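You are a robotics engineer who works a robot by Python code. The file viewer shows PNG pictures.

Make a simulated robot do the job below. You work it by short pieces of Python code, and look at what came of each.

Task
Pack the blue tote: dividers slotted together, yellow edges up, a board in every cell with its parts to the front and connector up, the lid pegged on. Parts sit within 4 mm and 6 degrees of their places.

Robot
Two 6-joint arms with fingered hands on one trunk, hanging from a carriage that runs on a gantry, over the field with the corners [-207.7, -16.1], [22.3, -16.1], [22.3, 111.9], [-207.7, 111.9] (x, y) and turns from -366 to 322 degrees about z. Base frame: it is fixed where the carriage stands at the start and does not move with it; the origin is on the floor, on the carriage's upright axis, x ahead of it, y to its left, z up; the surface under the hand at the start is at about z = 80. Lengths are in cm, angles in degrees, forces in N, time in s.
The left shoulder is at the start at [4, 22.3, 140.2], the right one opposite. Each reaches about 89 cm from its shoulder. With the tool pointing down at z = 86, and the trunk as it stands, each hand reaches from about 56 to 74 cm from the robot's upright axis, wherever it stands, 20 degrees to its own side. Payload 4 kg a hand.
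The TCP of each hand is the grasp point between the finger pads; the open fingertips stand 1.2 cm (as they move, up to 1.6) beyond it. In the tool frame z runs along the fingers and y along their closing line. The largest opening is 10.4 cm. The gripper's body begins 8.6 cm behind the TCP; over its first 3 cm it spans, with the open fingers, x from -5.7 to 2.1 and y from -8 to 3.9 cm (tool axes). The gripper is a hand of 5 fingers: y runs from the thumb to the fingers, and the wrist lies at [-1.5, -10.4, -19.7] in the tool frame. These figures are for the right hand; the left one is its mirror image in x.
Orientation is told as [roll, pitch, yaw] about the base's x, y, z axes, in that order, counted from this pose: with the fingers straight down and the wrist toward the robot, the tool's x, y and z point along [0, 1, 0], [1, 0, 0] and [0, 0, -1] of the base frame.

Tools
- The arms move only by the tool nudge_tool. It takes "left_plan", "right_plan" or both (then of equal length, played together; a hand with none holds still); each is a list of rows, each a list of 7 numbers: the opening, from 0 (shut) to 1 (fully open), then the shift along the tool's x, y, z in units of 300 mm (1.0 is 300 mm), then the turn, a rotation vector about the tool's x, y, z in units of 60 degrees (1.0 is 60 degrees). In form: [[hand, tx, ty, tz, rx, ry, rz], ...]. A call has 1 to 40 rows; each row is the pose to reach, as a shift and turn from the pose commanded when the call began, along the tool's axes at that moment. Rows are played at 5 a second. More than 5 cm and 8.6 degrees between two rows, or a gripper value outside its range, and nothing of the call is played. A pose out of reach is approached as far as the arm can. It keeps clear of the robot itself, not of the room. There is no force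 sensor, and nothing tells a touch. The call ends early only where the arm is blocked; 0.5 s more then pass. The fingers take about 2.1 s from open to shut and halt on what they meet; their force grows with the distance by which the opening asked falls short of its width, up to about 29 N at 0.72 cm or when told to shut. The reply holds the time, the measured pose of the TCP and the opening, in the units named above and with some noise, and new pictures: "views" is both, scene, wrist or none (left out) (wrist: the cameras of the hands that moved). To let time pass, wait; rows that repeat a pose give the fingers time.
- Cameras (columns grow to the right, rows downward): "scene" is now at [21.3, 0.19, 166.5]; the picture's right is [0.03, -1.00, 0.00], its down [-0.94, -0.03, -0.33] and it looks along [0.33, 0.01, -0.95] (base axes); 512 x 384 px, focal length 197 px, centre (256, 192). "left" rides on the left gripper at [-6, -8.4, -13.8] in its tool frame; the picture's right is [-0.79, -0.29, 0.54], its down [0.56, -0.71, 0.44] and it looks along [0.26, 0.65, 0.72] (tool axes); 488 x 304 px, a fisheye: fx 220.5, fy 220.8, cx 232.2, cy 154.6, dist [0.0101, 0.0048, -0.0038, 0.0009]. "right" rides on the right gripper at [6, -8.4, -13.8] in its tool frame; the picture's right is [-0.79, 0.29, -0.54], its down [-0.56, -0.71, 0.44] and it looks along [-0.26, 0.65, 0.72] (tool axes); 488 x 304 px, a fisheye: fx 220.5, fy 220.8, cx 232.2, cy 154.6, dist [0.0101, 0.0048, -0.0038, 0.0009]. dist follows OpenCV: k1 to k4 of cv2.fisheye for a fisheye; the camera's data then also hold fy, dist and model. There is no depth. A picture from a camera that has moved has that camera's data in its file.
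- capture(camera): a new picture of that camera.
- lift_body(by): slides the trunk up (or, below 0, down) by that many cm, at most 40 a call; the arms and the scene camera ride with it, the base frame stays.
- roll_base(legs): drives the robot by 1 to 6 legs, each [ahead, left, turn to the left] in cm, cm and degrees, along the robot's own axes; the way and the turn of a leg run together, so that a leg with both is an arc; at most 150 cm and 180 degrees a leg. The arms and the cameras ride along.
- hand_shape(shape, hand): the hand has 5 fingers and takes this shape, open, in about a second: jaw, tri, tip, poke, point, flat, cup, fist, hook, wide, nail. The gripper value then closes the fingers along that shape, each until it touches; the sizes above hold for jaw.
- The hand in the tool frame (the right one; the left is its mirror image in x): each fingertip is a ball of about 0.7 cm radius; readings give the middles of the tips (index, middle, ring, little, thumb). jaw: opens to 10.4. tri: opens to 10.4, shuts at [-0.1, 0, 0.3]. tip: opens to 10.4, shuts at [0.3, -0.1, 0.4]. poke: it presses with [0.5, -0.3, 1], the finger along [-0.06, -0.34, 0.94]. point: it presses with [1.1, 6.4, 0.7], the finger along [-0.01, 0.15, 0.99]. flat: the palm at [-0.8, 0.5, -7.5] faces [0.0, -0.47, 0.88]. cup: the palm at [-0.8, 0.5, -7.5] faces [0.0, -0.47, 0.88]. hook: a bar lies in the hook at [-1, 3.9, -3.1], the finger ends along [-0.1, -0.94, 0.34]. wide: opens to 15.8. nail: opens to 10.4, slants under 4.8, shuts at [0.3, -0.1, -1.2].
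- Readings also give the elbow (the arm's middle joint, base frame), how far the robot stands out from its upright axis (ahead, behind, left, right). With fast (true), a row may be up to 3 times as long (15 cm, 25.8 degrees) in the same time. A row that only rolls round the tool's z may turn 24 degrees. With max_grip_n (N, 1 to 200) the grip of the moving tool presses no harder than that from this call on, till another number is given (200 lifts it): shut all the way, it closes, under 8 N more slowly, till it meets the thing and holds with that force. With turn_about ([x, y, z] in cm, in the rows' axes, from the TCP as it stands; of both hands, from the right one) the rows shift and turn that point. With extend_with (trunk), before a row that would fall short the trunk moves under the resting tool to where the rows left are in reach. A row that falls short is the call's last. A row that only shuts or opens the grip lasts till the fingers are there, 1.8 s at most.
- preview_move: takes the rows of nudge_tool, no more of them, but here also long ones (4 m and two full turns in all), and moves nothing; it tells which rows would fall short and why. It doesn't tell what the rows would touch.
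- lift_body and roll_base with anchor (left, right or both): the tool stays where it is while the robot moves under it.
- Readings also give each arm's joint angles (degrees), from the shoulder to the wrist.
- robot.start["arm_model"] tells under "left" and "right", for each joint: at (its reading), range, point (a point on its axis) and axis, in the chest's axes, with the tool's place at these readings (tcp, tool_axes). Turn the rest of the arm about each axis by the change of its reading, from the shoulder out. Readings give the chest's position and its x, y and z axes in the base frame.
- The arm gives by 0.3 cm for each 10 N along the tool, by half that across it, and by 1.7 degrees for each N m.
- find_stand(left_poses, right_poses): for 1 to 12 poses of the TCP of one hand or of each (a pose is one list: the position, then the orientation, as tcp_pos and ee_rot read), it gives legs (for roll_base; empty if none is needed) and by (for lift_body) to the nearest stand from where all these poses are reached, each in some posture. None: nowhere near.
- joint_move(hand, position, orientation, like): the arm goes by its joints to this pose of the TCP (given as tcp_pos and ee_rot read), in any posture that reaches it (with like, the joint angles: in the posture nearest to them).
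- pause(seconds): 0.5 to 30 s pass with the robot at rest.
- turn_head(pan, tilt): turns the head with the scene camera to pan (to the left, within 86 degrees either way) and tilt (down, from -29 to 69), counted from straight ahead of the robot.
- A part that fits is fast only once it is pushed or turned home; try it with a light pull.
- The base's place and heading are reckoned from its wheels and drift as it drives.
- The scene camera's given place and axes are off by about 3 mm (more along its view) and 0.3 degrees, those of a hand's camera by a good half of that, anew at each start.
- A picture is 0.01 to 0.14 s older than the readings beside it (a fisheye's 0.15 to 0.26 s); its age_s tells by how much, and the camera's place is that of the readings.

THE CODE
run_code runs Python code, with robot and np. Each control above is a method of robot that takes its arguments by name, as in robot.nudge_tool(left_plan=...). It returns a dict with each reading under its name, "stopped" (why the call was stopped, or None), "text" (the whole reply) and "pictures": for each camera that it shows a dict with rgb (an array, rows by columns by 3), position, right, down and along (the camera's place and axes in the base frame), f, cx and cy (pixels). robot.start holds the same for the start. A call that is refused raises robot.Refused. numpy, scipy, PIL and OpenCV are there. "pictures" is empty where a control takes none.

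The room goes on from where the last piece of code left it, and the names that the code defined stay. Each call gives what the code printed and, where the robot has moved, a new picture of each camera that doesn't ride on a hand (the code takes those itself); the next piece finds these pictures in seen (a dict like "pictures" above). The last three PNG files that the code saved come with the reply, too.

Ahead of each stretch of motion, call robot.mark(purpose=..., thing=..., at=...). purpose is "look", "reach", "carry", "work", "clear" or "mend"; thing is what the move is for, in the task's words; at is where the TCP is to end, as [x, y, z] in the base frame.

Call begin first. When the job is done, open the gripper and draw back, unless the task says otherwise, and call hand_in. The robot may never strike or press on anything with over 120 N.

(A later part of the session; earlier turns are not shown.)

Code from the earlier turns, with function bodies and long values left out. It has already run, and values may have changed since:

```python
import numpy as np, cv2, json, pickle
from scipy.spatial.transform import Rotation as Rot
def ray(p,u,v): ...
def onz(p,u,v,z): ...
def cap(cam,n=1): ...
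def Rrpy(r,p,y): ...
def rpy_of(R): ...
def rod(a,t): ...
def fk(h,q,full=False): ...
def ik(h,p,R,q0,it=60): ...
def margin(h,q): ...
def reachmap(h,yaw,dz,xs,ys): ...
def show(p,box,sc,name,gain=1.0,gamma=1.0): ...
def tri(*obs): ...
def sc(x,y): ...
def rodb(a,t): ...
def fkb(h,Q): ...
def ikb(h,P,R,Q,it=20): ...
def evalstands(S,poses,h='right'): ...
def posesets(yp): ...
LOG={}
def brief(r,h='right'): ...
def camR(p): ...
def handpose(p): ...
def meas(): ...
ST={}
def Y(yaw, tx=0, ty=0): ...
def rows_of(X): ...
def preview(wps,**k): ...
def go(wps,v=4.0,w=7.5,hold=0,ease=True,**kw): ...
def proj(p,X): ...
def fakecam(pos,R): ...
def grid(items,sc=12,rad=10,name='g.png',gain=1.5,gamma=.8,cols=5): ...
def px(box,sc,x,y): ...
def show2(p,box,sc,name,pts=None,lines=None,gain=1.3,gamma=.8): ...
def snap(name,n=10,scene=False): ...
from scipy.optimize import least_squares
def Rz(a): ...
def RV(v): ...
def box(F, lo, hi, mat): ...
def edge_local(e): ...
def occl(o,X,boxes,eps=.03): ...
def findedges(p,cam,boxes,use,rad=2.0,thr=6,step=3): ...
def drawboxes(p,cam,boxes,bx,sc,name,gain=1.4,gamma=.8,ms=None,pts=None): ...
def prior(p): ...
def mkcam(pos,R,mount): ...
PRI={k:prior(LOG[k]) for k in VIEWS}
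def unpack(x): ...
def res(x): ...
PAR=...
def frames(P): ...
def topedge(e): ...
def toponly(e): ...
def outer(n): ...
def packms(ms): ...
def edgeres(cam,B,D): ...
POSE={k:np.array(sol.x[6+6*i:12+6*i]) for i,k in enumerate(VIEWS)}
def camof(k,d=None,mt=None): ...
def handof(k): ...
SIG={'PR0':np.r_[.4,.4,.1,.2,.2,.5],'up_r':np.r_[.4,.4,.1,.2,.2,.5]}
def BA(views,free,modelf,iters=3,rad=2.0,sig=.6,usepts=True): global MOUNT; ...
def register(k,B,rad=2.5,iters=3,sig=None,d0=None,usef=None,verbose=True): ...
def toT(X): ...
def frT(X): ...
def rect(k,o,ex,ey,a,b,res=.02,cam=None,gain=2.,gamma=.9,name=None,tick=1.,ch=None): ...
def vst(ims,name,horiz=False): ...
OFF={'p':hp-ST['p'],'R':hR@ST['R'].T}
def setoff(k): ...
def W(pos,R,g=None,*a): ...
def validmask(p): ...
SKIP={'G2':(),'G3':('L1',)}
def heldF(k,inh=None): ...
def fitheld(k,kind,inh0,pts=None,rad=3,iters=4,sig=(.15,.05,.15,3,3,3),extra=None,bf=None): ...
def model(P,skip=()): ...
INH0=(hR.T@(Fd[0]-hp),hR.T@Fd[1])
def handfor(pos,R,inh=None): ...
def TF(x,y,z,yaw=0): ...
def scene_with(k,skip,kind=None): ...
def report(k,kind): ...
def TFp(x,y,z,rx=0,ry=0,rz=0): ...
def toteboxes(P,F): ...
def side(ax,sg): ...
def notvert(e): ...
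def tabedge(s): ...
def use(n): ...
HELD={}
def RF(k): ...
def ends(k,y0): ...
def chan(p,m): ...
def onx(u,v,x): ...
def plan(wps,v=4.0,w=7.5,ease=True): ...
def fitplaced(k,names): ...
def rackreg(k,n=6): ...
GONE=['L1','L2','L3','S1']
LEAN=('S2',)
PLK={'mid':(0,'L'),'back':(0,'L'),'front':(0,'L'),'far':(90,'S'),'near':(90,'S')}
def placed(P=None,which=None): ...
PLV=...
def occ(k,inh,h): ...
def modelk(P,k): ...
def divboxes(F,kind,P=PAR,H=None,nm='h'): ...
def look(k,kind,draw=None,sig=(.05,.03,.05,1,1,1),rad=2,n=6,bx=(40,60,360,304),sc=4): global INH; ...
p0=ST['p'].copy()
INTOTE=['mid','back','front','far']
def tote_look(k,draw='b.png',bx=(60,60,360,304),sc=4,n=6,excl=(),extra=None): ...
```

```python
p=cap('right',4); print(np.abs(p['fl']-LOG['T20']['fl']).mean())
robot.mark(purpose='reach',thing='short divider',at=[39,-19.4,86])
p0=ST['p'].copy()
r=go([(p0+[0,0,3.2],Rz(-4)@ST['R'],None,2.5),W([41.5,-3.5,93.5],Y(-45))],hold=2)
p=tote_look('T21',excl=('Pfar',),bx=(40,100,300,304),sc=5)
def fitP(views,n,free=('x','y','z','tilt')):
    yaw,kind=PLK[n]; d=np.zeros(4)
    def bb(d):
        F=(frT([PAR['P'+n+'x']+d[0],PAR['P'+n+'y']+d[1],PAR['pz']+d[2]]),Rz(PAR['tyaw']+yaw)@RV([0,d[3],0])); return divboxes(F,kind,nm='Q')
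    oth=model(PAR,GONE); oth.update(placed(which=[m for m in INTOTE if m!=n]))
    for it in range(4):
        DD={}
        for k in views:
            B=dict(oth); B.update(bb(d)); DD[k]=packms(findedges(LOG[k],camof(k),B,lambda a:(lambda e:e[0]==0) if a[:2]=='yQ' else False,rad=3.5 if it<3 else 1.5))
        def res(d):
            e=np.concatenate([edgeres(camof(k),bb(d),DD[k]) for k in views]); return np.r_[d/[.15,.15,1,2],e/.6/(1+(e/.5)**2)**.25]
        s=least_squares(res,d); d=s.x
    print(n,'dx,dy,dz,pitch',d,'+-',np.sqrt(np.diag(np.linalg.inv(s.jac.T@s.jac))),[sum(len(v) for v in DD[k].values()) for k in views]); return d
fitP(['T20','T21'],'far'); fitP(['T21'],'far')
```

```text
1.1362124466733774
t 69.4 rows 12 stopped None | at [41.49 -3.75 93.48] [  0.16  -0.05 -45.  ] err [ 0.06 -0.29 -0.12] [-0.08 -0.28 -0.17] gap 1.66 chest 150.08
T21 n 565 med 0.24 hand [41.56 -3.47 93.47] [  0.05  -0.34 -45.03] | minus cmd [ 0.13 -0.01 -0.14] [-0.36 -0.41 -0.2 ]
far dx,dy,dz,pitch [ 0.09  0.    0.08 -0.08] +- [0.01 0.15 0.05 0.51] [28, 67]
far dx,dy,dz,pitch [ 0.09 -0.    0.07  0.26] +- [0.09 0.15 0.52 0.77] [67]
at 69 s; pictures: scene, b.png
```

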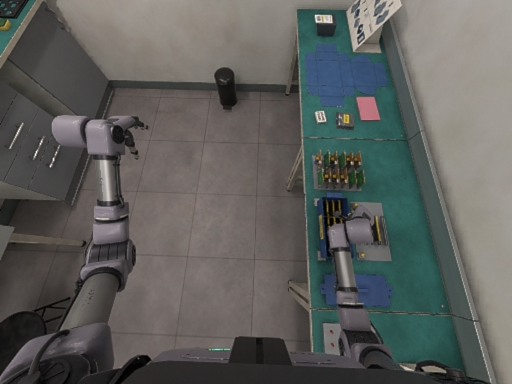

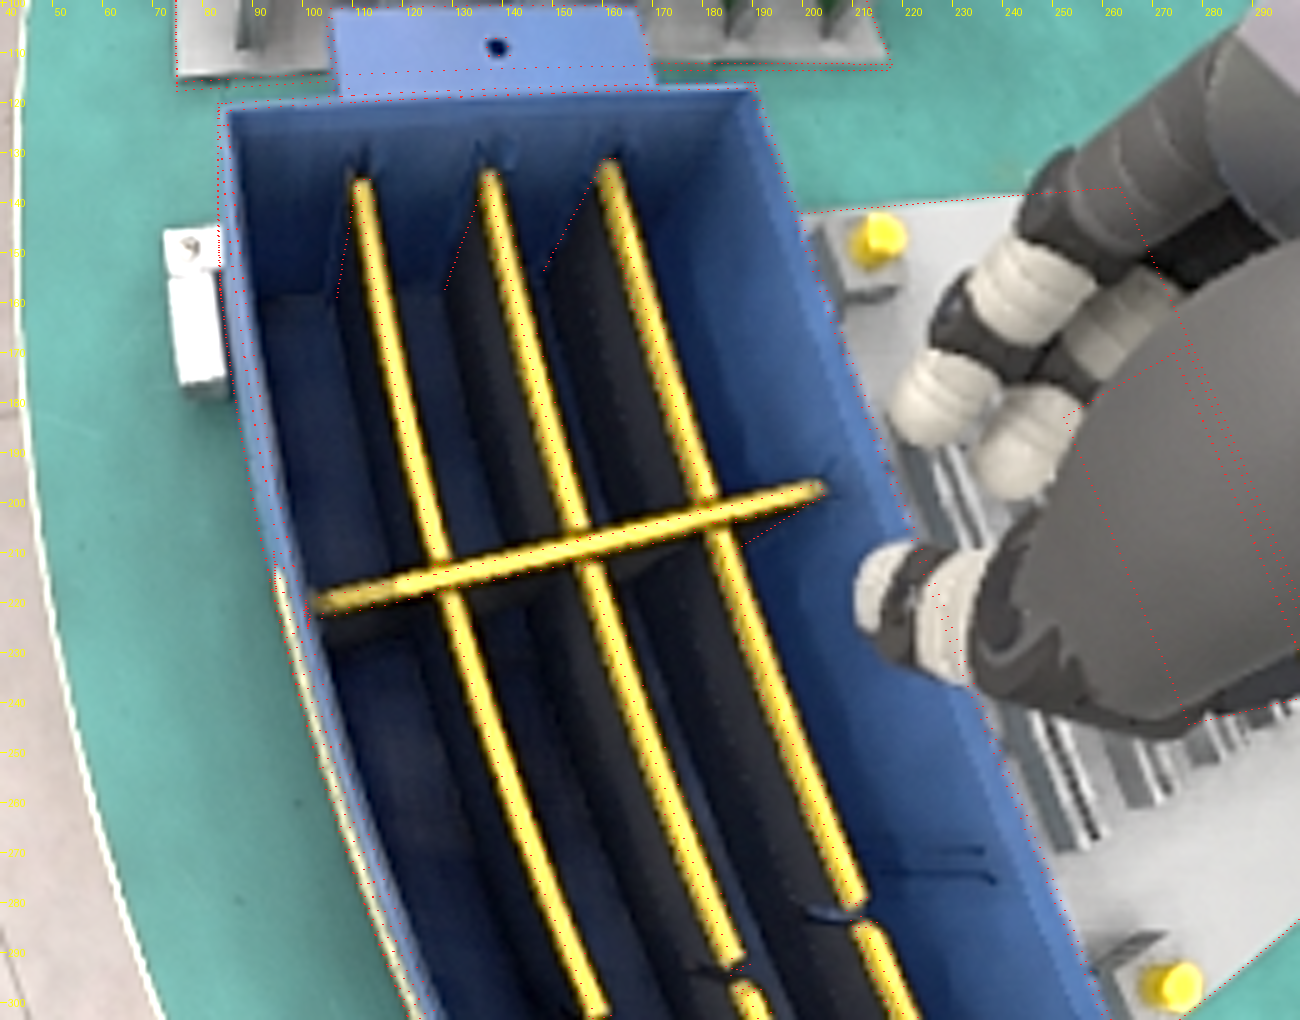

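```python
PAR['Pfarx']=4.5
OFF['p']=np.array([0,0.05,-.15]); OFF['R']=RV([-.1,-.1,0])
Fd=RF('S2'); Fd=(Fd[0]+[0,-.33,0],Fd[1]@RV([3.3,0,0]))
gp,gR=handfor(*Fd,inh=(np.array([0.0,-.1,-.65]),INH0[1]@RV([0,0,-3.5]))); print(gp,rpy_of(gR))
r=go([W(gp+[0,2.5,5.8],Rz(8)@gR),W(gp+[0,0,2.8],gR,None,3),W(gp,gR,None,2)],hold=2)
p=rackreg('G9'); hp,hR=handof('G9'); INH=(hR.T@(Fd[0]-hp),hR.T@Fd[1]); print(INH[0])
GONE=['L1','L2','L3','S1','S2']
INH=fitheld('G9','S',INH,rad=4,sig=(.1,.2,.05,1,.3,.5),extra=model(PAR,GONE)); print(INH[0],Rot.from_matrix(INH0[1].T@INH[1]).as_euler('xyz',degrees=True),r['right_fingertips'])
B=model(PAR,GONE); B.update(divboxes(heldF('G9'),'S')); drawboxes(p,camof('G9'),B,(40,60,360,304),3,'b.png')
```

```text
[ 39.02 -19.54  85.99] [  0.21   3.11 -86.54]
t 71.7 rows 11 stopped None | at [ 39.04 -20.05  85.93] [  0.45   3.06 -86.67] err [ 0.03 -0.46 -0.22] [-0.14 -0.34 -0.13] gap 1.66 chest 150.08
G9 n 108 med 0.04 hand [ 39.12 -19.87  86.01] [  0.19   3.11 -86.65] | minus cmd [ 0.11 -0.28 -0.14] [-0.1  -0.08 -0.1 ]
[-0.09 -0.43 -0.62]
held: n 55 med 0.09 d [ 0.02 -0.08 -0.01 -3.51  0.03  0.05] +- [0.02 0.03 0.05 0.2  0.27 0.28]
[-0.07 -0.41 -0.61] [-3.51  0.02 -3.35] [[0.73, 1.6, 0.39], [-0.99, 1.65, 0.37], [-2.59, -0.71, -5.53], [-4.23, -1.02, -6.2], [0.04, -1.62, 0.33]]
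at 72 s; pictures: scene, b.png
```

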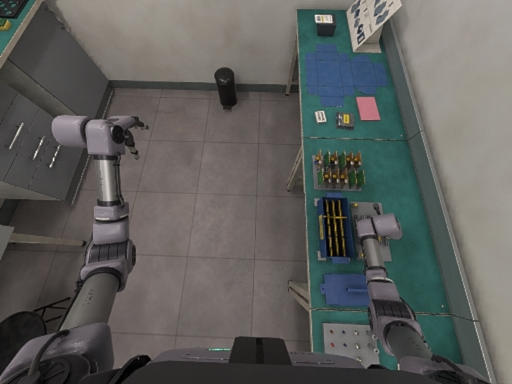

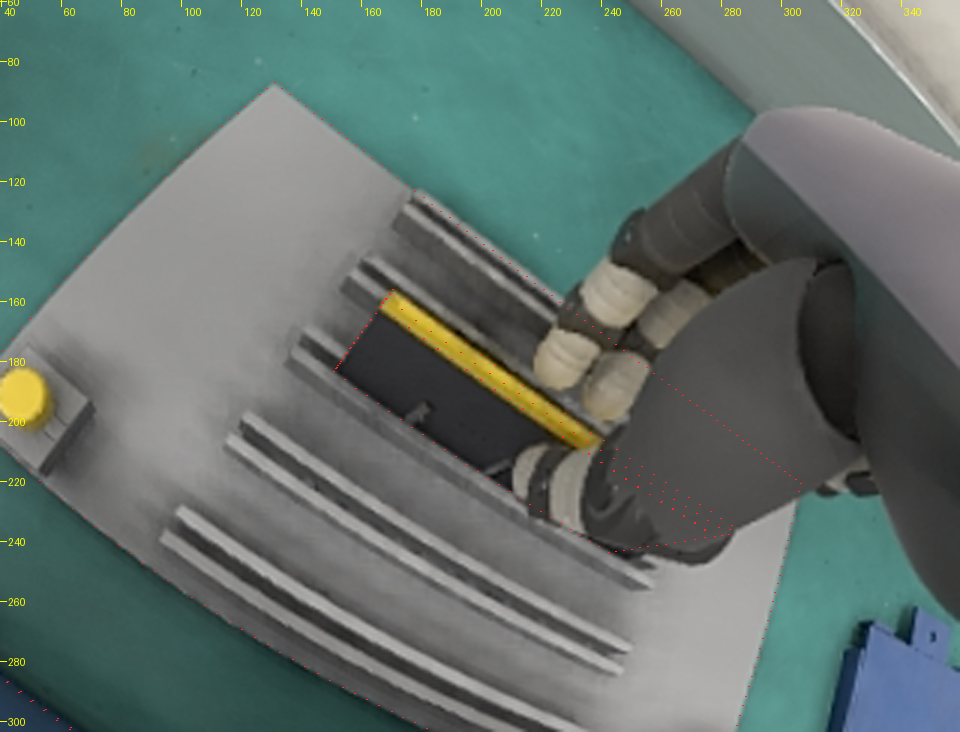

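```python
r=go([(ST['p']+[-0.06,.27,0],ST['R'],0.0)],hold=3,max_grip_n=22)
print(r['right_fingertips'])
robot.mark(purpose='carry',thing='short divider',at=[34.5,0,88])
p0=ST['p'].copy()
INH=(np.array([.02,-.1,-.75]),INH0[1]@RV([3,0.3,-5]))
OFF['p']=np.array([0.1,0.0,-.15]); OFF['R']=RV([-.05,-.1,-.15])
tp,tR=handfor(*TF(-4.42,0,96.3,90)); print(tp,rpy_of(tR))
wps=[(p0+[0,-.1,2.5],ST['R'],None,1.5),(p0+[0,0,8.8],Rz(8)@ST['R'],None,3),W((p0+tp)/2*[1,1,0]+[0,0,96.4],Rz(-40)@tR),W(tp,tR)]
preview(wps)
r=go(wps,v=3.8,hold=2)
look('T22','S',draw='b.png',sig=(.1,.06,.1,3,2,2),rad=4,bx=(100,100,320,304),sc=5)
```

```text
t 73.0 rows 4 stopped None | at [ 38.99 -19.71  86.01] [  0.42   2.98 -86.69] err [ 0.04 -0.39 -0.14] [-0.22 -0.32 -0.15] gap 0.05 chest 150.08
[[0.55, 0.48, 0.43], [-0.92, 0.46, 0.24], [-2.68, -0.68, -5.8], [-4.18, -0.99, -6.51], [0.04, -0.72, 0.2]]
[34.69 -0.1  95.56] [ 0.19 -3.19  4.83]
16 rows: every row is in reach
right fingertips at the last pose, as now bent (base frame): [[35.1, 0.4, 95.2], [35.1, -1.2, 95.3], [33.8, -3.0, 101.3], [33.6, -4.6, 102.0], [33.9, -0.3, 95.3]]
t 76.7 rows 18 stopped None | at [34.6  -0.17 95.7 ] [ 0.35 -3.35  4.81] err [ 0.01 -0.07 -0.01] [ 0.12 -0.24 -0.16] gap 0.01 chest 150.08
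T22 n 386 med 0.30 hand [34.53 -0.26 95.73] [ 0.42 -3.57  4.69] | minus cmd [-0.07 -0.16  0.03] [ 0.21 -0.46 -0.28]
held: n 58 med 0.07 d [0.01 0.01 0.05 2.41 1.22 2.64] +- [0.03 0.04 0.06 0.37 0.52 0.37]
top mid [-4.56 -0.12 96.53]  bot + [-5.02  5.36 90.4 ]  bot - [-4.53 -5.82 90.58]  rot [ 2.06  0.92 92.53]
inh [ 0.05 -0.06 -0.8 ] [ 5.44  1.45 -2.26]
at 77 s; pictures: scene, b.png
```

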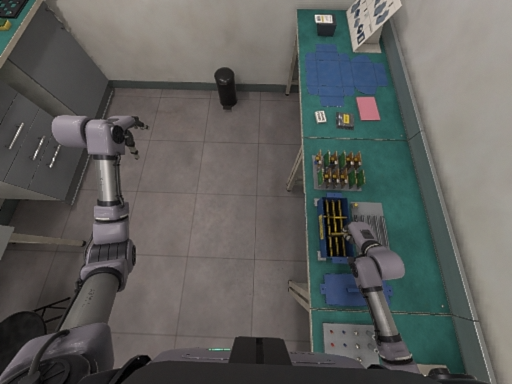

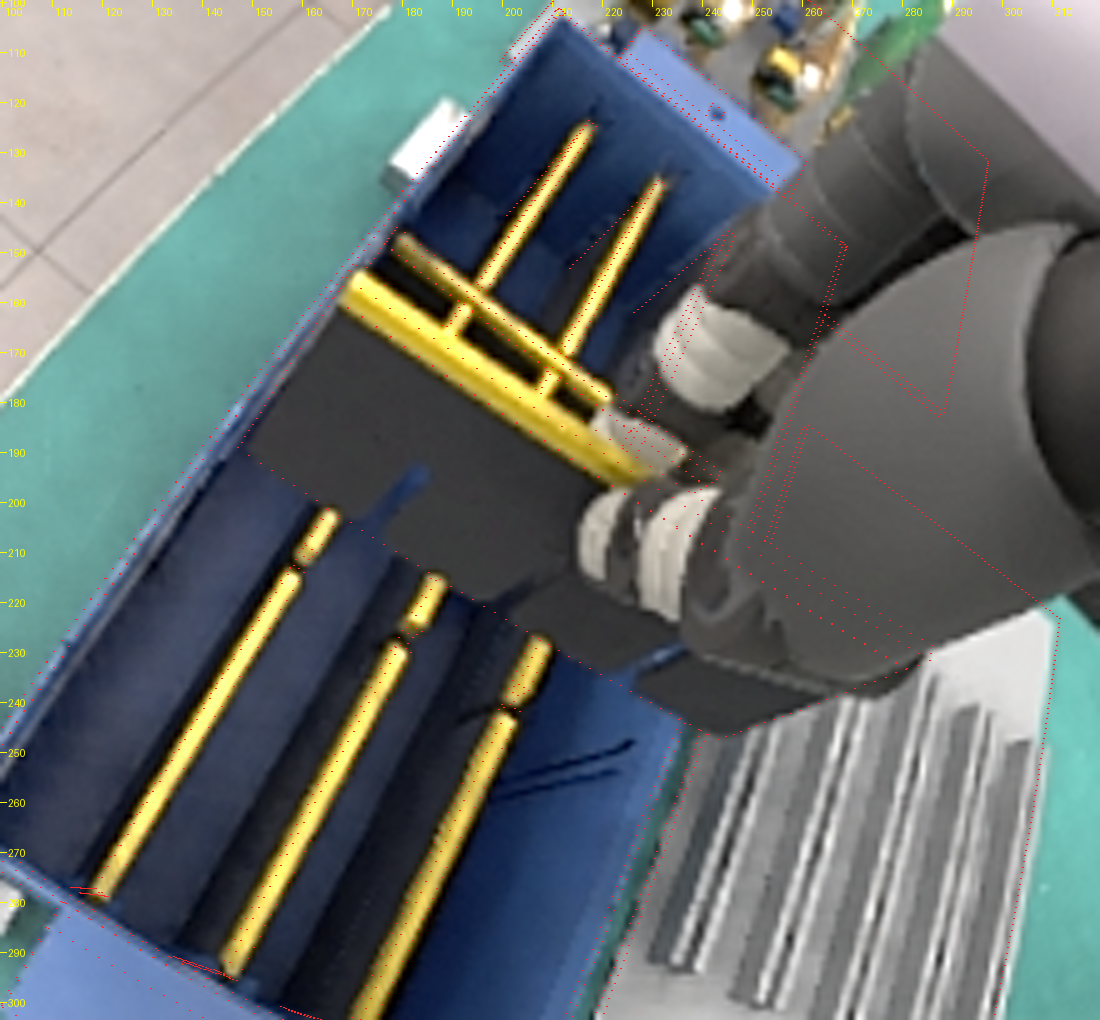

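```python
def BAs(views,free,modelf,iters=3,rad=2.0,sigp=.15,usef=None,psig=None):
    """fit some parameters and the view poses, the camera mount held"""
    p0=np.array([PAR[f] for f in free]); sp=np.array([(psig or {}).get(f,sigp) for f in free])
    for it in range(iters):
        DD={k:packms(findedges(LOG[k],camof(k),modelf(PAR,k),usef or use,rad=rad if it<iters-1 else 1.5)) for k in views}
        x0=np.r_[np.concatenate([POSE[k] for k in views]),[PAR[f] for f in free]]; nv=6*len(views)
        def res(x,det=False):
            P=dict(PAR); P.update(zip(free,x[nv:])); r=[(x[nv:]-p0)/sp]; info={}
            for i,k in enumerate(views):
                d=x[6*i:6*i+6]; r.append(d/SIG.get(k,np.r_[[.1]*3,[.25]*3]))
                e=edgeres(camof(k,d),modelf(P,k),DD[k]); info[k]=(len(e),round(float(np.median(np.abs(e))),2)); r.append(e/.6/(1+(e/.5)**2)**.25)
            return info if det else np.concatenate(r)
        s=least_squares(res,x0,max_nfev=6); x=s.x
        for i,k in enumerate(views): POSE[k]=x[6*i:6*i+6].copy()
        PAR.update(zip(free,map(float,x[nv:])))
    sd=np.sqrt(np.diag(np.linalg.inv(s.jac.T@s.jac)))
    print(res(x,True)); print({k:POSE[k].round(2).tolist() for k in views})
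    print(', '.join('%s %.2f(%.2f)'%(f,PAR[f],e) for f,e in zip(free,sd[nv:])))
for k in('T20','T21','T22'): SKIP[k]=tuple(GONE); PLV[k]=['mid','back','front','far']
HELD['T22']=occ('T22',INH,5.9)
BAs(['T20','T21','T22'],['tx','ty','tyaw','Pmidx','Pmidy','Pbackx','Pbacky','Pfrontx','Pfronty','Pfarx'],modelk)
INH=fitheld('T22','S',INH,rad=1.5,sig=(.05,.05,.06,2,1,2)); report('T22','S')
FT=frames(PAR)[0]; ex,ey,ez=FT[1].T
vst([rect(k,frT([0,0,86.2]),ex,ey,(-7,7),(-6.5,6.5),res=.02,gain=2)[0] for k in('T21','T22')],'a.png',True)
rect('T22',frT([0,-5.3,0]),ex,ez,(-8,-1),(81,91),res=.012,gain=2.4,name='b.png')
```

```text
{'T20': (489, 0.11), 'T21': (656, 0.12), 'T22': (403, 0.19)}
{'T20': [0.07, 0.02, 0.02, -0.12, -0.13, -0.18], 'T21': [0.13, 0.13, 0.05, -0.2, -0.14, -0.07], 'T22': [-0.03, -0.09, 0.04, 0.2, -0.2, -0.16]}
tx 39.01(0.03), ty -0.15(0.03), tyaw -0.03(0.06), Pmidx -0.04(0.04), Pmidy -0.04(0.01), Pbackx -0.07(0.04), Pbacky -2.99(0.01), Pfrontx -0.10(0.03), Pfronty 2.86(0.00), Pfarx 4.51(0.01)
held: n 57 med 0.07 d [-0.01  0.01  0.01  0.06 -0.08  0.14] +- [0.03 0.03 0.04 0.35 0.43 0.32]
top mid [-4.56 -0.13 96.55]  bot + [-5.05  5.37 90.44]  bot - [-4.53 -5.81 90.59]  rot [ 2.17  0.77 92.67]
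at 77 s; pictures: a.png, b.png
```

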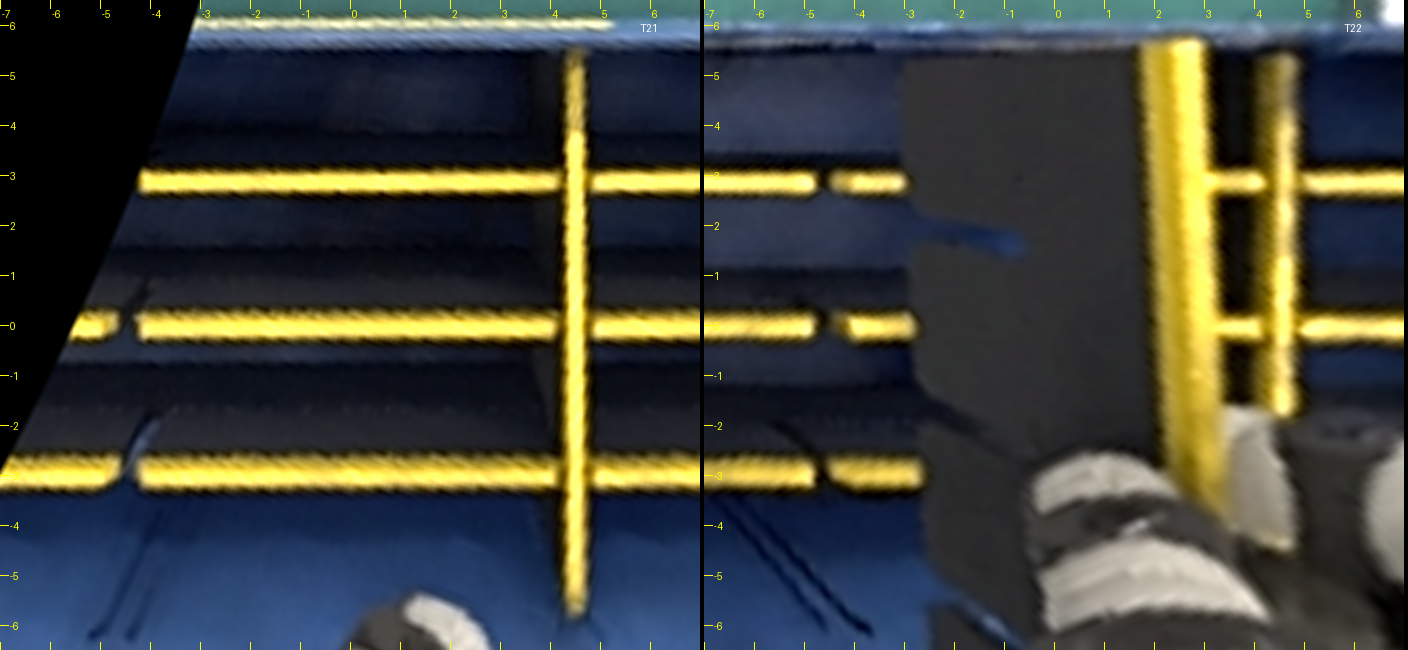

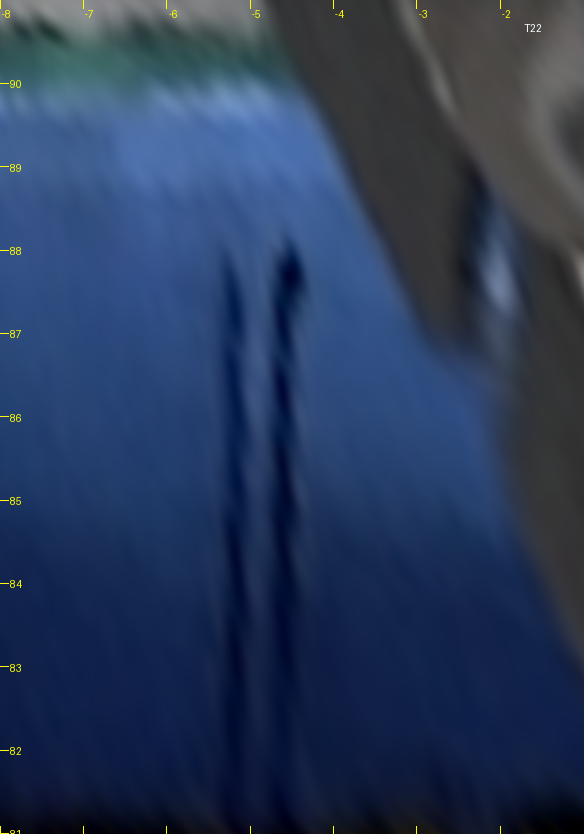

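```python
OFF['p']=np.array([0.03,-.05,-.05]); OFF['R']=RV([0.1,-.3,-.15])
w1=W(*handfor(*TF(-4.55,0,95.6,90))); w2=W(*handfor(*TF(-4.55,0,94.1,90)))
r=go([(w1[0],w1[1],None,.8),(w2[0],w2[1],None,.6)],w=3,hold=2,ease=False)
look('T23','S',draw='b.png',bx=(110,120,290,290),sc=7)
rect('T23',frT([0,-5.3,0]),ex,ez,(-8,-1),(81,91),res=.012,gain=2.4,name='a.png')
```

```text
t 78.0 rows 6 stopped None | at [34.58 -0.33 93.28] [ 1.11 -5.57  2.24] err [-0.   -0.21 -0.07] [ 0.03 -0.15  0.1 ] gap 0.01 chest 150.08
T23 n 390 med 0.17 hand [34.52 -0.41 93.37] [ 1.93 -5.61  1.89] | minus cmd [-0.06 -0.3   0.02] [ 0.85 -0.16 -0.17]
held: n 56 med 0.11 d [ 0.01  0.   -0.01  0.76 -0.9   0.89] +- [0.02 0.02 0.03 0.28 0.37 0.26]
top mid [-4.63 -0.27 94.16]  bot + [-4.81  5.5  88.28]  bot - [-4.64 -5.68 87.96]  rot [ 0.88 -1.65 90.87]
inh [ 0.03 -0.06 -0.8 ] [ 6.26  0.37 -1.34]
at 78 s; pictures: scene, b.png, a.png
```

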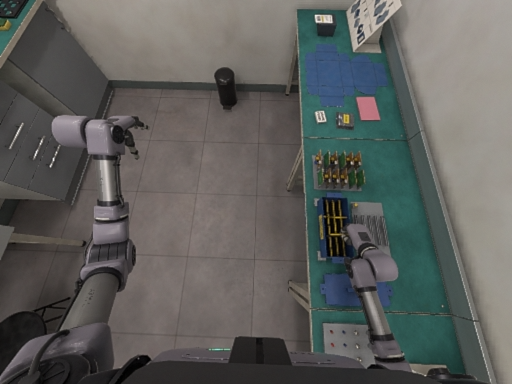

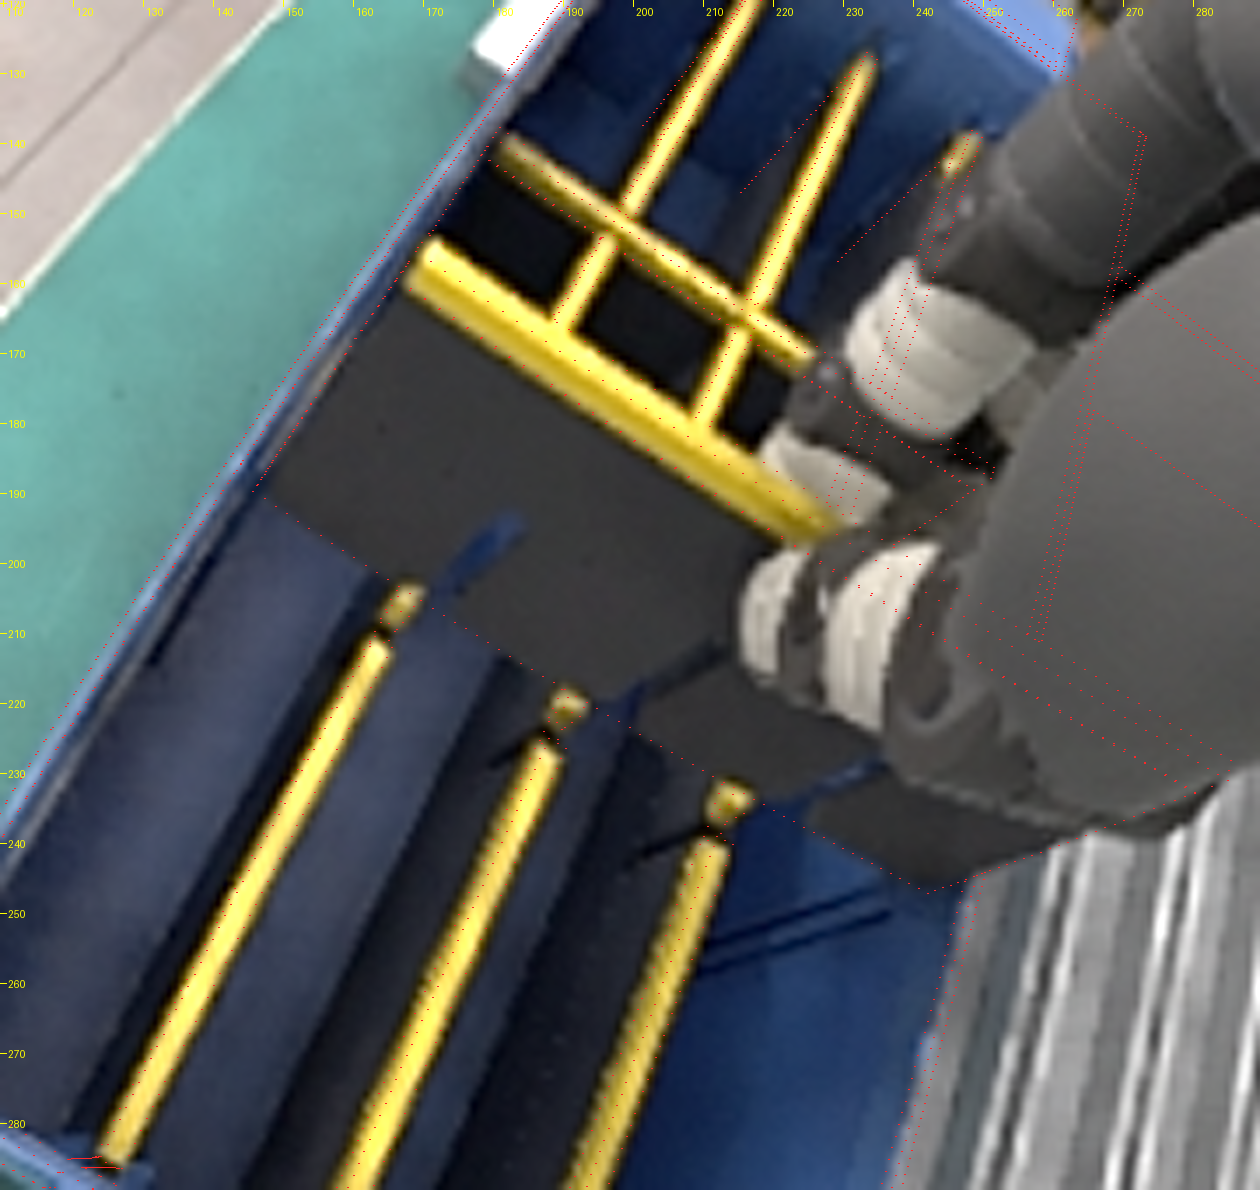

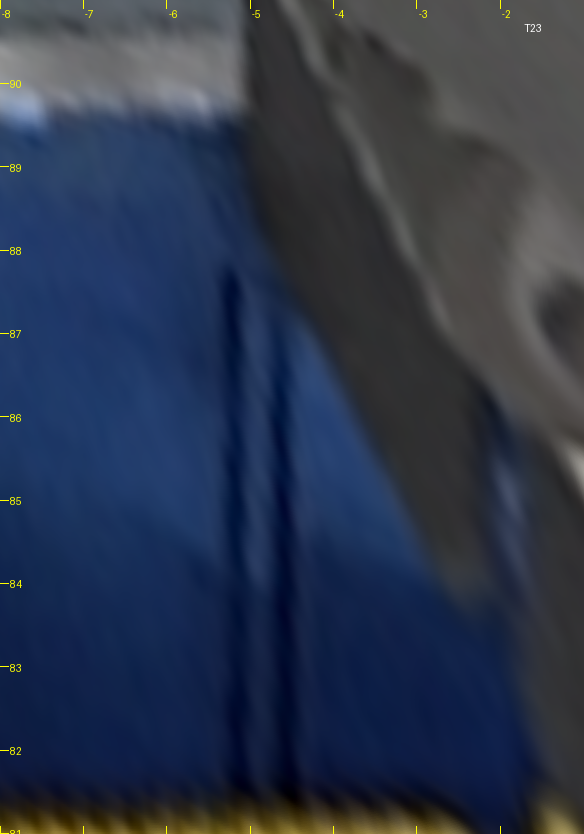

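```python
def resid(k,B,usef=None,rad=3):
    D=packms(findedges(LOG[k],camof(k),B,usef or use,rad=rad))
    print({n:(len(D[n]),round(float(np.median(edgeres(camof(k),B,{n:D[n]}))),2),round(float(np.median(np.abs(edgeres(camof(k),B,{n:D[n]})))),2)) for n in D})
B=model(PAR,GONE); B.update(placed()); B.update(occ('T23',INH,5.9))
resid('T23',B)
use0=lambda n: False if n in('iF','label','rack','brack') else use(n)
register('T23',B,usef=use0,rad=2,sig=[.1]*3+[.15]*3); resid('T23',B)
INH=fitheld('T23','S',INH,rad=1.5,sig=(.05,.05,.06,2,1,2)); report('T23','S')
drawboxes(LOG['T23'],camof('T23'),{a:b for a,b in B.items() if a[:4]!='ribs'},(60,60,340,304),5,'b.png',gain=2,ms=findedges(LOG['T23'],camof('T23'),B,use))
```

```text
{'tF': (43, 0.0, 0.06), 'tB': (4, 0.28, 0.28), 'tR': (3, -0.17, 0.17), 'tabR': (13, 0.27, 0.27), 'iR': (12, -0.49, 0.49), 'iL': (8, 0.09, 0.09), 'iF': (55, -0.17, 0.2), 'oR': (2, -0.31, 0.31), 'rack': (23, -1.2, 1.23), 'brack': (19, -0.29, 0.36), 'yPmid0': (51, 0.05, 0.07), 'yPmid1': (7, -0.16, 0.24), 'yPmid2': (23, -0.4, 0.4), 'yPback0': (43, 0.12, 0.16), 'yPback1': (2, 0.0, 0.24), 'yPfront0': (51, -0.11, 0.11), 'yPfront1': (8, -0.46, 0.46), 'yPfront2': (24, -0.54, 0.54), 'yPfar0': (28, 0.36, 0.49)}
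T23 n 316 med 0.15 hand [34.53 -0.32 93.32] [ 1.1  -5.78  2.05] | minus cmd [-0.05 -0.21 -0.03] [ 0.02 -0.36 -0.09]
{'tF': (42, -0.15, 0.15), 'tB': (3, 0.35, 0.35), 'tR': (3, 0.1, 0.25), 'tabR': (13, 0.16, 0.16), 'iR': (12, -0.39, 0.39), 'iL': (8, -0.02, 0.07), 'iF': (64, -0.02, 0.22), 'oR': (2, -0.29, 0.29), 'rack': (23, -2.67, 2.67), 'brack': (19, -0.18, 0.18), 'yPmid0': (51, 0.09, 0.1), 'yPmid1': (8, -0.19, 0.26), 'yPmid2': (22, -0.36, 0.36), 'yPback0': (43, 0.12, 0.14), 'yPback1': (2, 0.11, 0.15), 'yPfront0': (52, -0.1, 0.11), 'yPfront1': (8, -0.41, 0.41), 'yPfront2': (23, -0.48, 0.48), 'yPfar0': (28, 0.24, 0.24)}
held: n 54 med 0.10 d [-0.01 -0.   -0.    0.07 -0.14  0.11] +- [0.02 0.03 0.04 0.3  0.39 0.28]
top mid [-4.62 -0.18 94.11]  bot + [-4.81  5.51 88.16]  bot - [-4.6  -5.67 87.97]  rot [ 0.76 -0.97 91.06]
at 78 s; pictures: b.png
```

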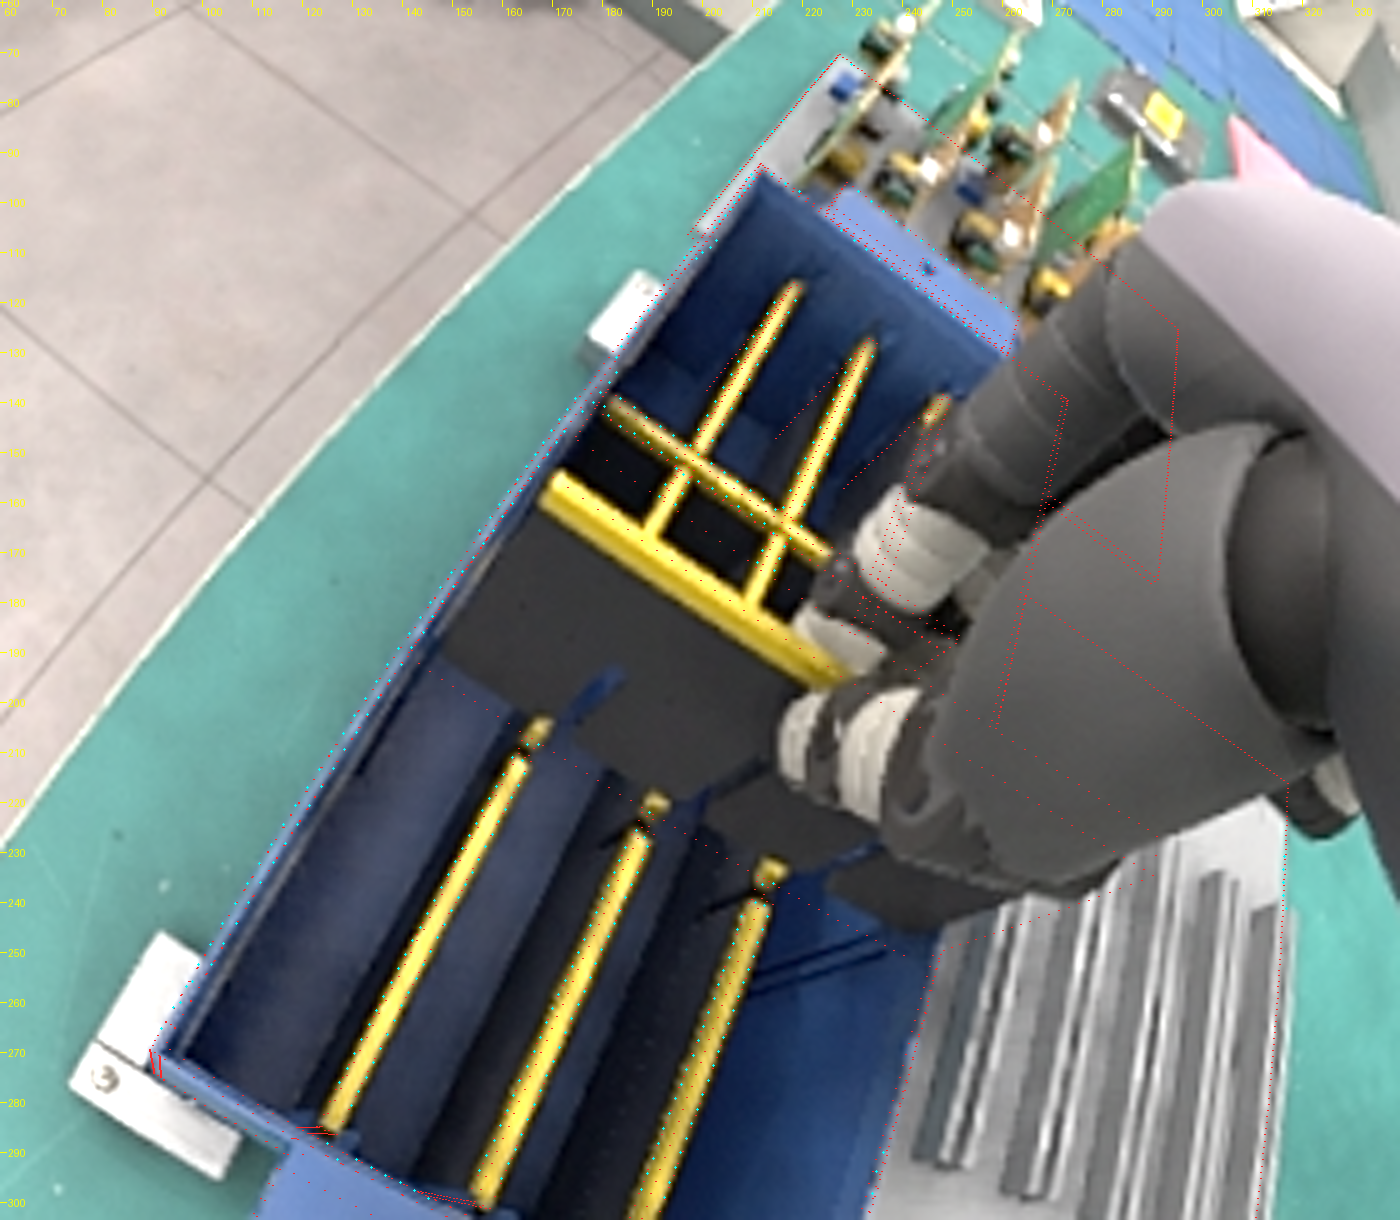

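```python
def look(k,kind,draw=None,sig=(.05,.03,.05,1,1,1),rad=2,n=6,bx=(40,60,360,304),sc=4,no=('iF','label','rack','brack')):
    global INH
    p=snap(k,n=n); PRI[k]=prior(p); POSE[k]=np.zeros(6)
    B0=model(PAR,skip=GONE); B0.update(placed()); B=dict(B0); F=heldF(k); h=PAR[kind+'L']+.4
    B['occ']=box(F,[-h,-.5,-6.3],[h,.5,.3],'dark')
    register(k,B,usef=lambda n: False if n in no else use(n),rad=3,sig=[.12]*3+[.18]*3)
    INH=fitheld(k,kind,INH,rad=rad,iters=4,sig=sig,extra=B0); report(k,kind); setoff(k)
    print('inh',INH[0],Rot.from_matrix(INH0[1].T@INH[1]).as_euler('xyz',degrees=True))
    if draw:
        B0.update(divboxes(heldF(k),kind)); drawboxes(p,camof(k),{a:b for a,b in B0.items() if a[:4]!='ribs'},bx,sc,draw,gain=2)
setoff('T23'); OFF['p']=np.array([-.03,-.13,-.05])
w2=W(*handfor(*TF(-4.56,0,93.8,90)))
r=go([(w2[0],w2[1],None,.2)],w=3,hold=2,ease=False)
look('T24','S',draw='b.png',bx=(110,120,290,290),sc=7)
rect('T24',frT([0,-5.3,0]),ex,ez,(-8,-1),(81,91),res=.012,gain=2.4,name='a.png')
```

```text
t 78.9 rows 4 stopped None | at [34.67 -0.22 92.96] [ 0.21 -6.02  1.41] err [ 0.04 -0.19 -0.11] [0.12 0.14 0.24] gap 0.01 chest 150.08
T24 n 309 med 0.16 hand [34.53 -0.13 92.98] [ 0.27 -6.28  1.16] | minus cmd [-0.1  -0.1  -0.09] [ 0.18 -0.11  0.  ]
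held: n 60 med 0.16 d [ 0.1   0.02  0.    0.07 -0.28  0.51] +- [0.03 0.02 0.03 0.26 0.44 0.33]
top mid [-4.65  0.13 93.76]  bot + [-4.74  5.77 87.77]  bot - [-4.62 -5.42 87.68]  rot [ 0.32 -0.44 90.6 ]
inh [ 0.12 -0.08 -0.8 ] [ 6.4  -0.12 -0.77]
at 79 s; pictures: scene, b.png, a.png
```

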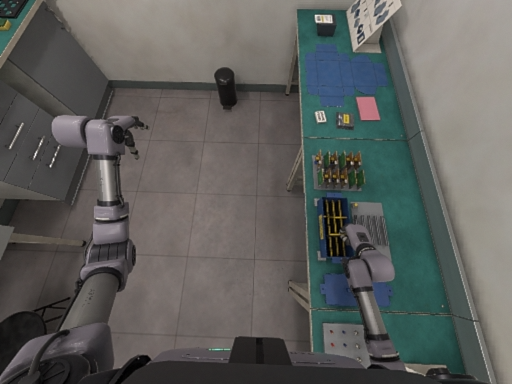

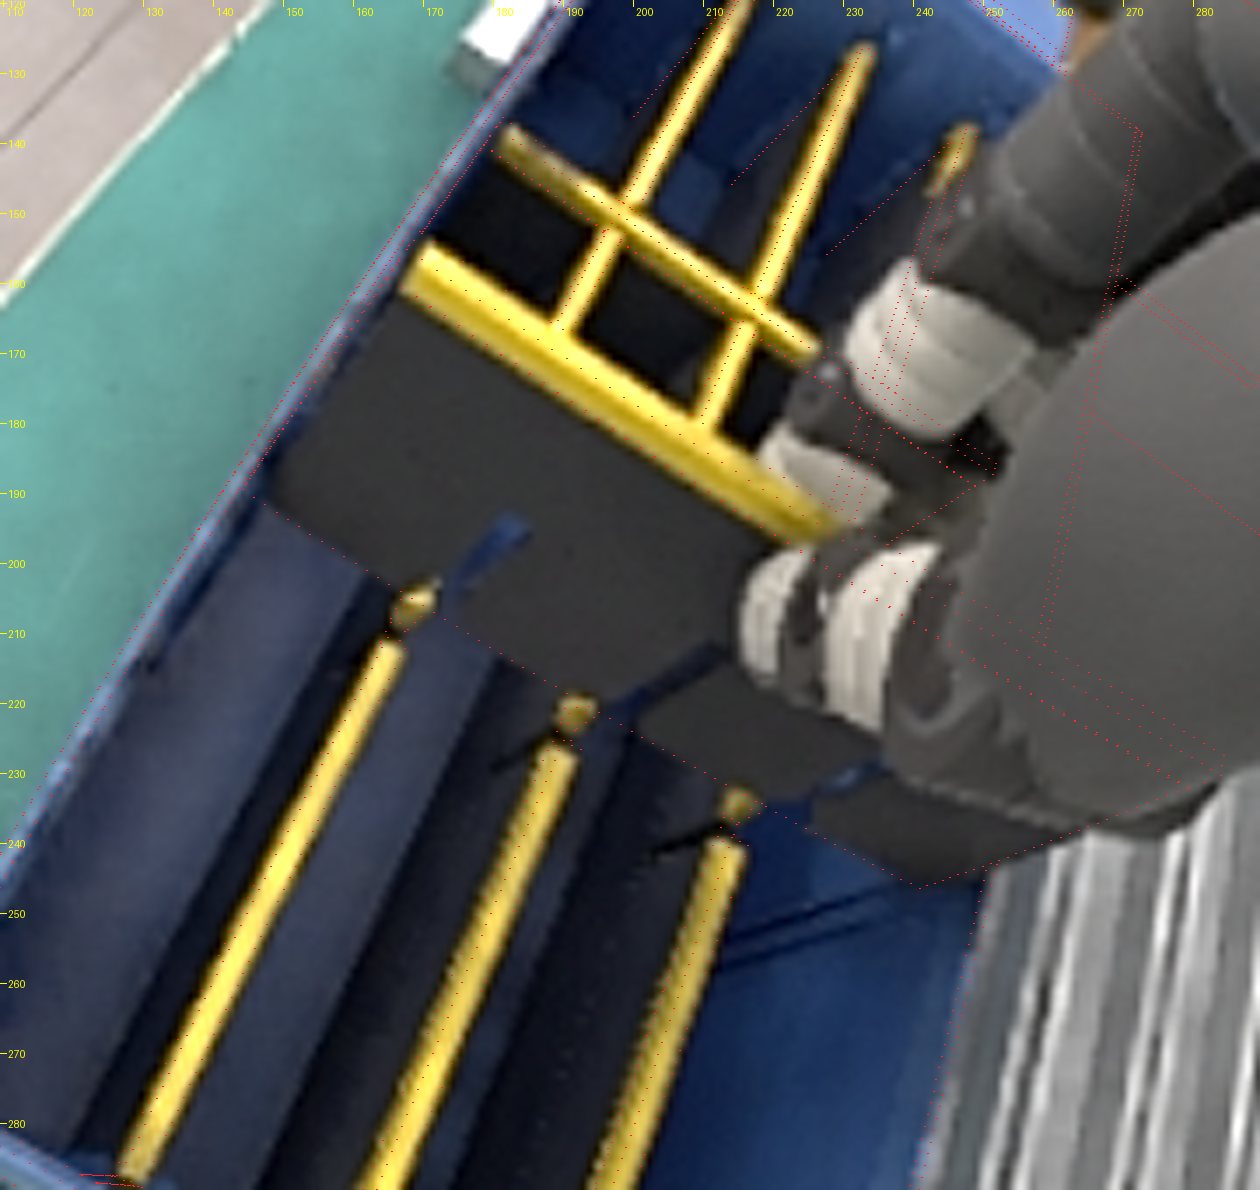

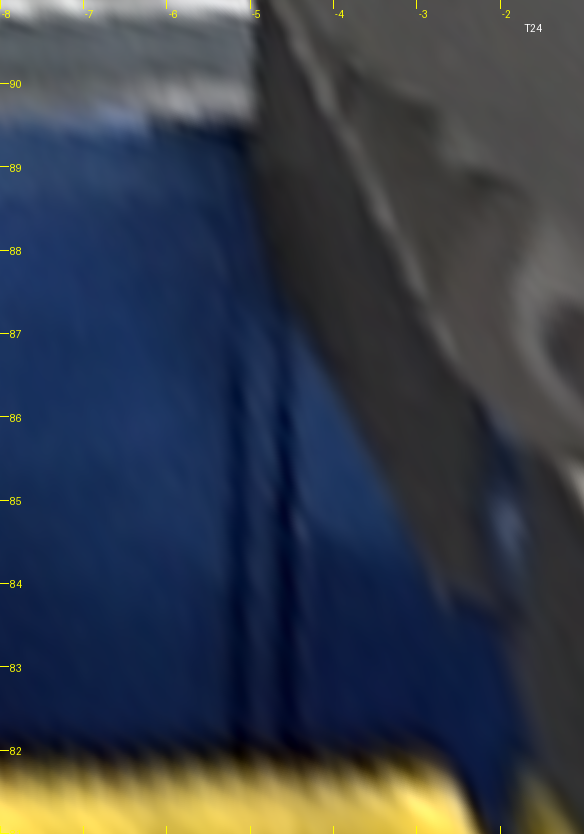

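```python
p0=ST['p'].copy(); Rn=Rz(-.8)@ST['R']
r=go([(p0+[0.08,-.06,-.15],Rn,None,.2),(p0+[0.08,-.06,-2.2],Rn,None,.6)],hold=2,ease=False)
INH=(np.array([.05,-.07,-.8]),INH[1])
look('T25','S',draw='b.png',bx=(110,110,290,280),sc=6,sig=(.02,.03,.05,1,1,1))
```

```text
t 80.4 rows 7 stopped None | at [34.61 -0.2  90.81] [ 0.27 -6.09  0.57] err [-0.1  -0.11 -0.06] [0.18 0.08 0.2 ] gap 0.01 chest 150.08
T25 n 328 med 0.22 hand [34.5  -0.16 90.83] [ 0.28 -6.25  0.4 ] | minus cmd [-0.21 -0.07 -0.03] [ 0.19 -0.08  0.04]
held: n 54 med 0.11 d [ 0.01  0.01 -0.01 -0.25 -1.17  0.75] +- [0.02 0.02 0.03 0.23 0.39 0.33]
top mid [-4.68  0.02 91.61]  bot + [-4.75  5.78 85.73]  bot - [-4.63 -5.4  85.41]  rot [ 0.08 -1.63 90.58]
inh [ 0.04 -0.09 -0.79] [ 6.14 -1.37 -0.15]
at 80 s; pictures: scene, b.png
```

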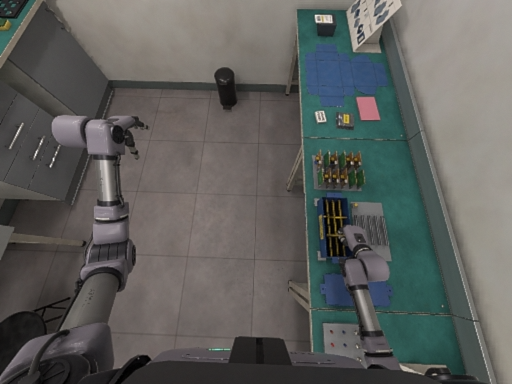

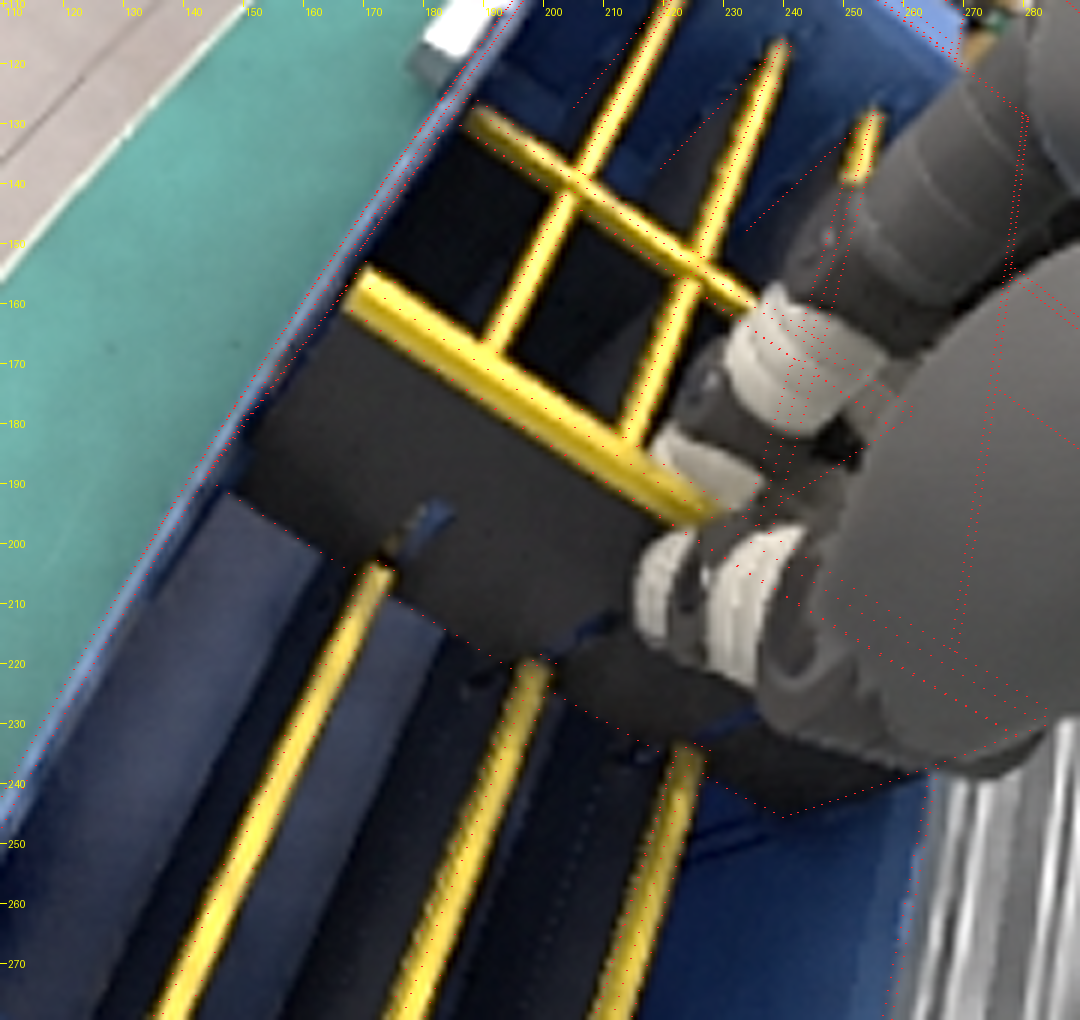

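```python
p0=ST['p'].copy(); Rn=RV([-1.5,0,0])@ST['R']
r=go([(p0+[0.03,-.03,-1.0],Rn,None,.5),(p0+[0.03,-.05,-3.1],Rn,None,.7)],hold=2,ease=False)
look('T26','S',draw='b.png',bx=(110,90,300,280),sc=6,sig=(.03,.03,.1,.5,.8,.5))
```

```text
t 81.9 rows 7 stopped None | at [34.59 -0.2  87.53] [-1.34 -6.1   0.76] err [-0.15 -0.06 -0.23] [0.08 0.05 0.22] gap 0.01 chest 150.08
T26 n 302 med 0.25 hand [34.58 -0.12 87.66] [-1.54 -6.16  0.55] | minus cmd [-0.16  0.02 -0.11] [-0.12 -0.01 -0.01]
held: n 41 med 0.13 d [ 0.02 -0.01  0.03  0.38 -0.73  0.03] +- [0.02 0.03 0.05 0.31 0.5  0.31]
top mid [-4.59  0.09 88.47]  bot + [-4.7   5.74 82.48]  bot - [-4.59 -5.44 82.37]  rot [ 0.54 -0.55 90.56]
inh [ 0.05 -0.07 -0.82] [ 6.52 -2.1  -0.21]
at 82 s; pictures: scene, b.png
```

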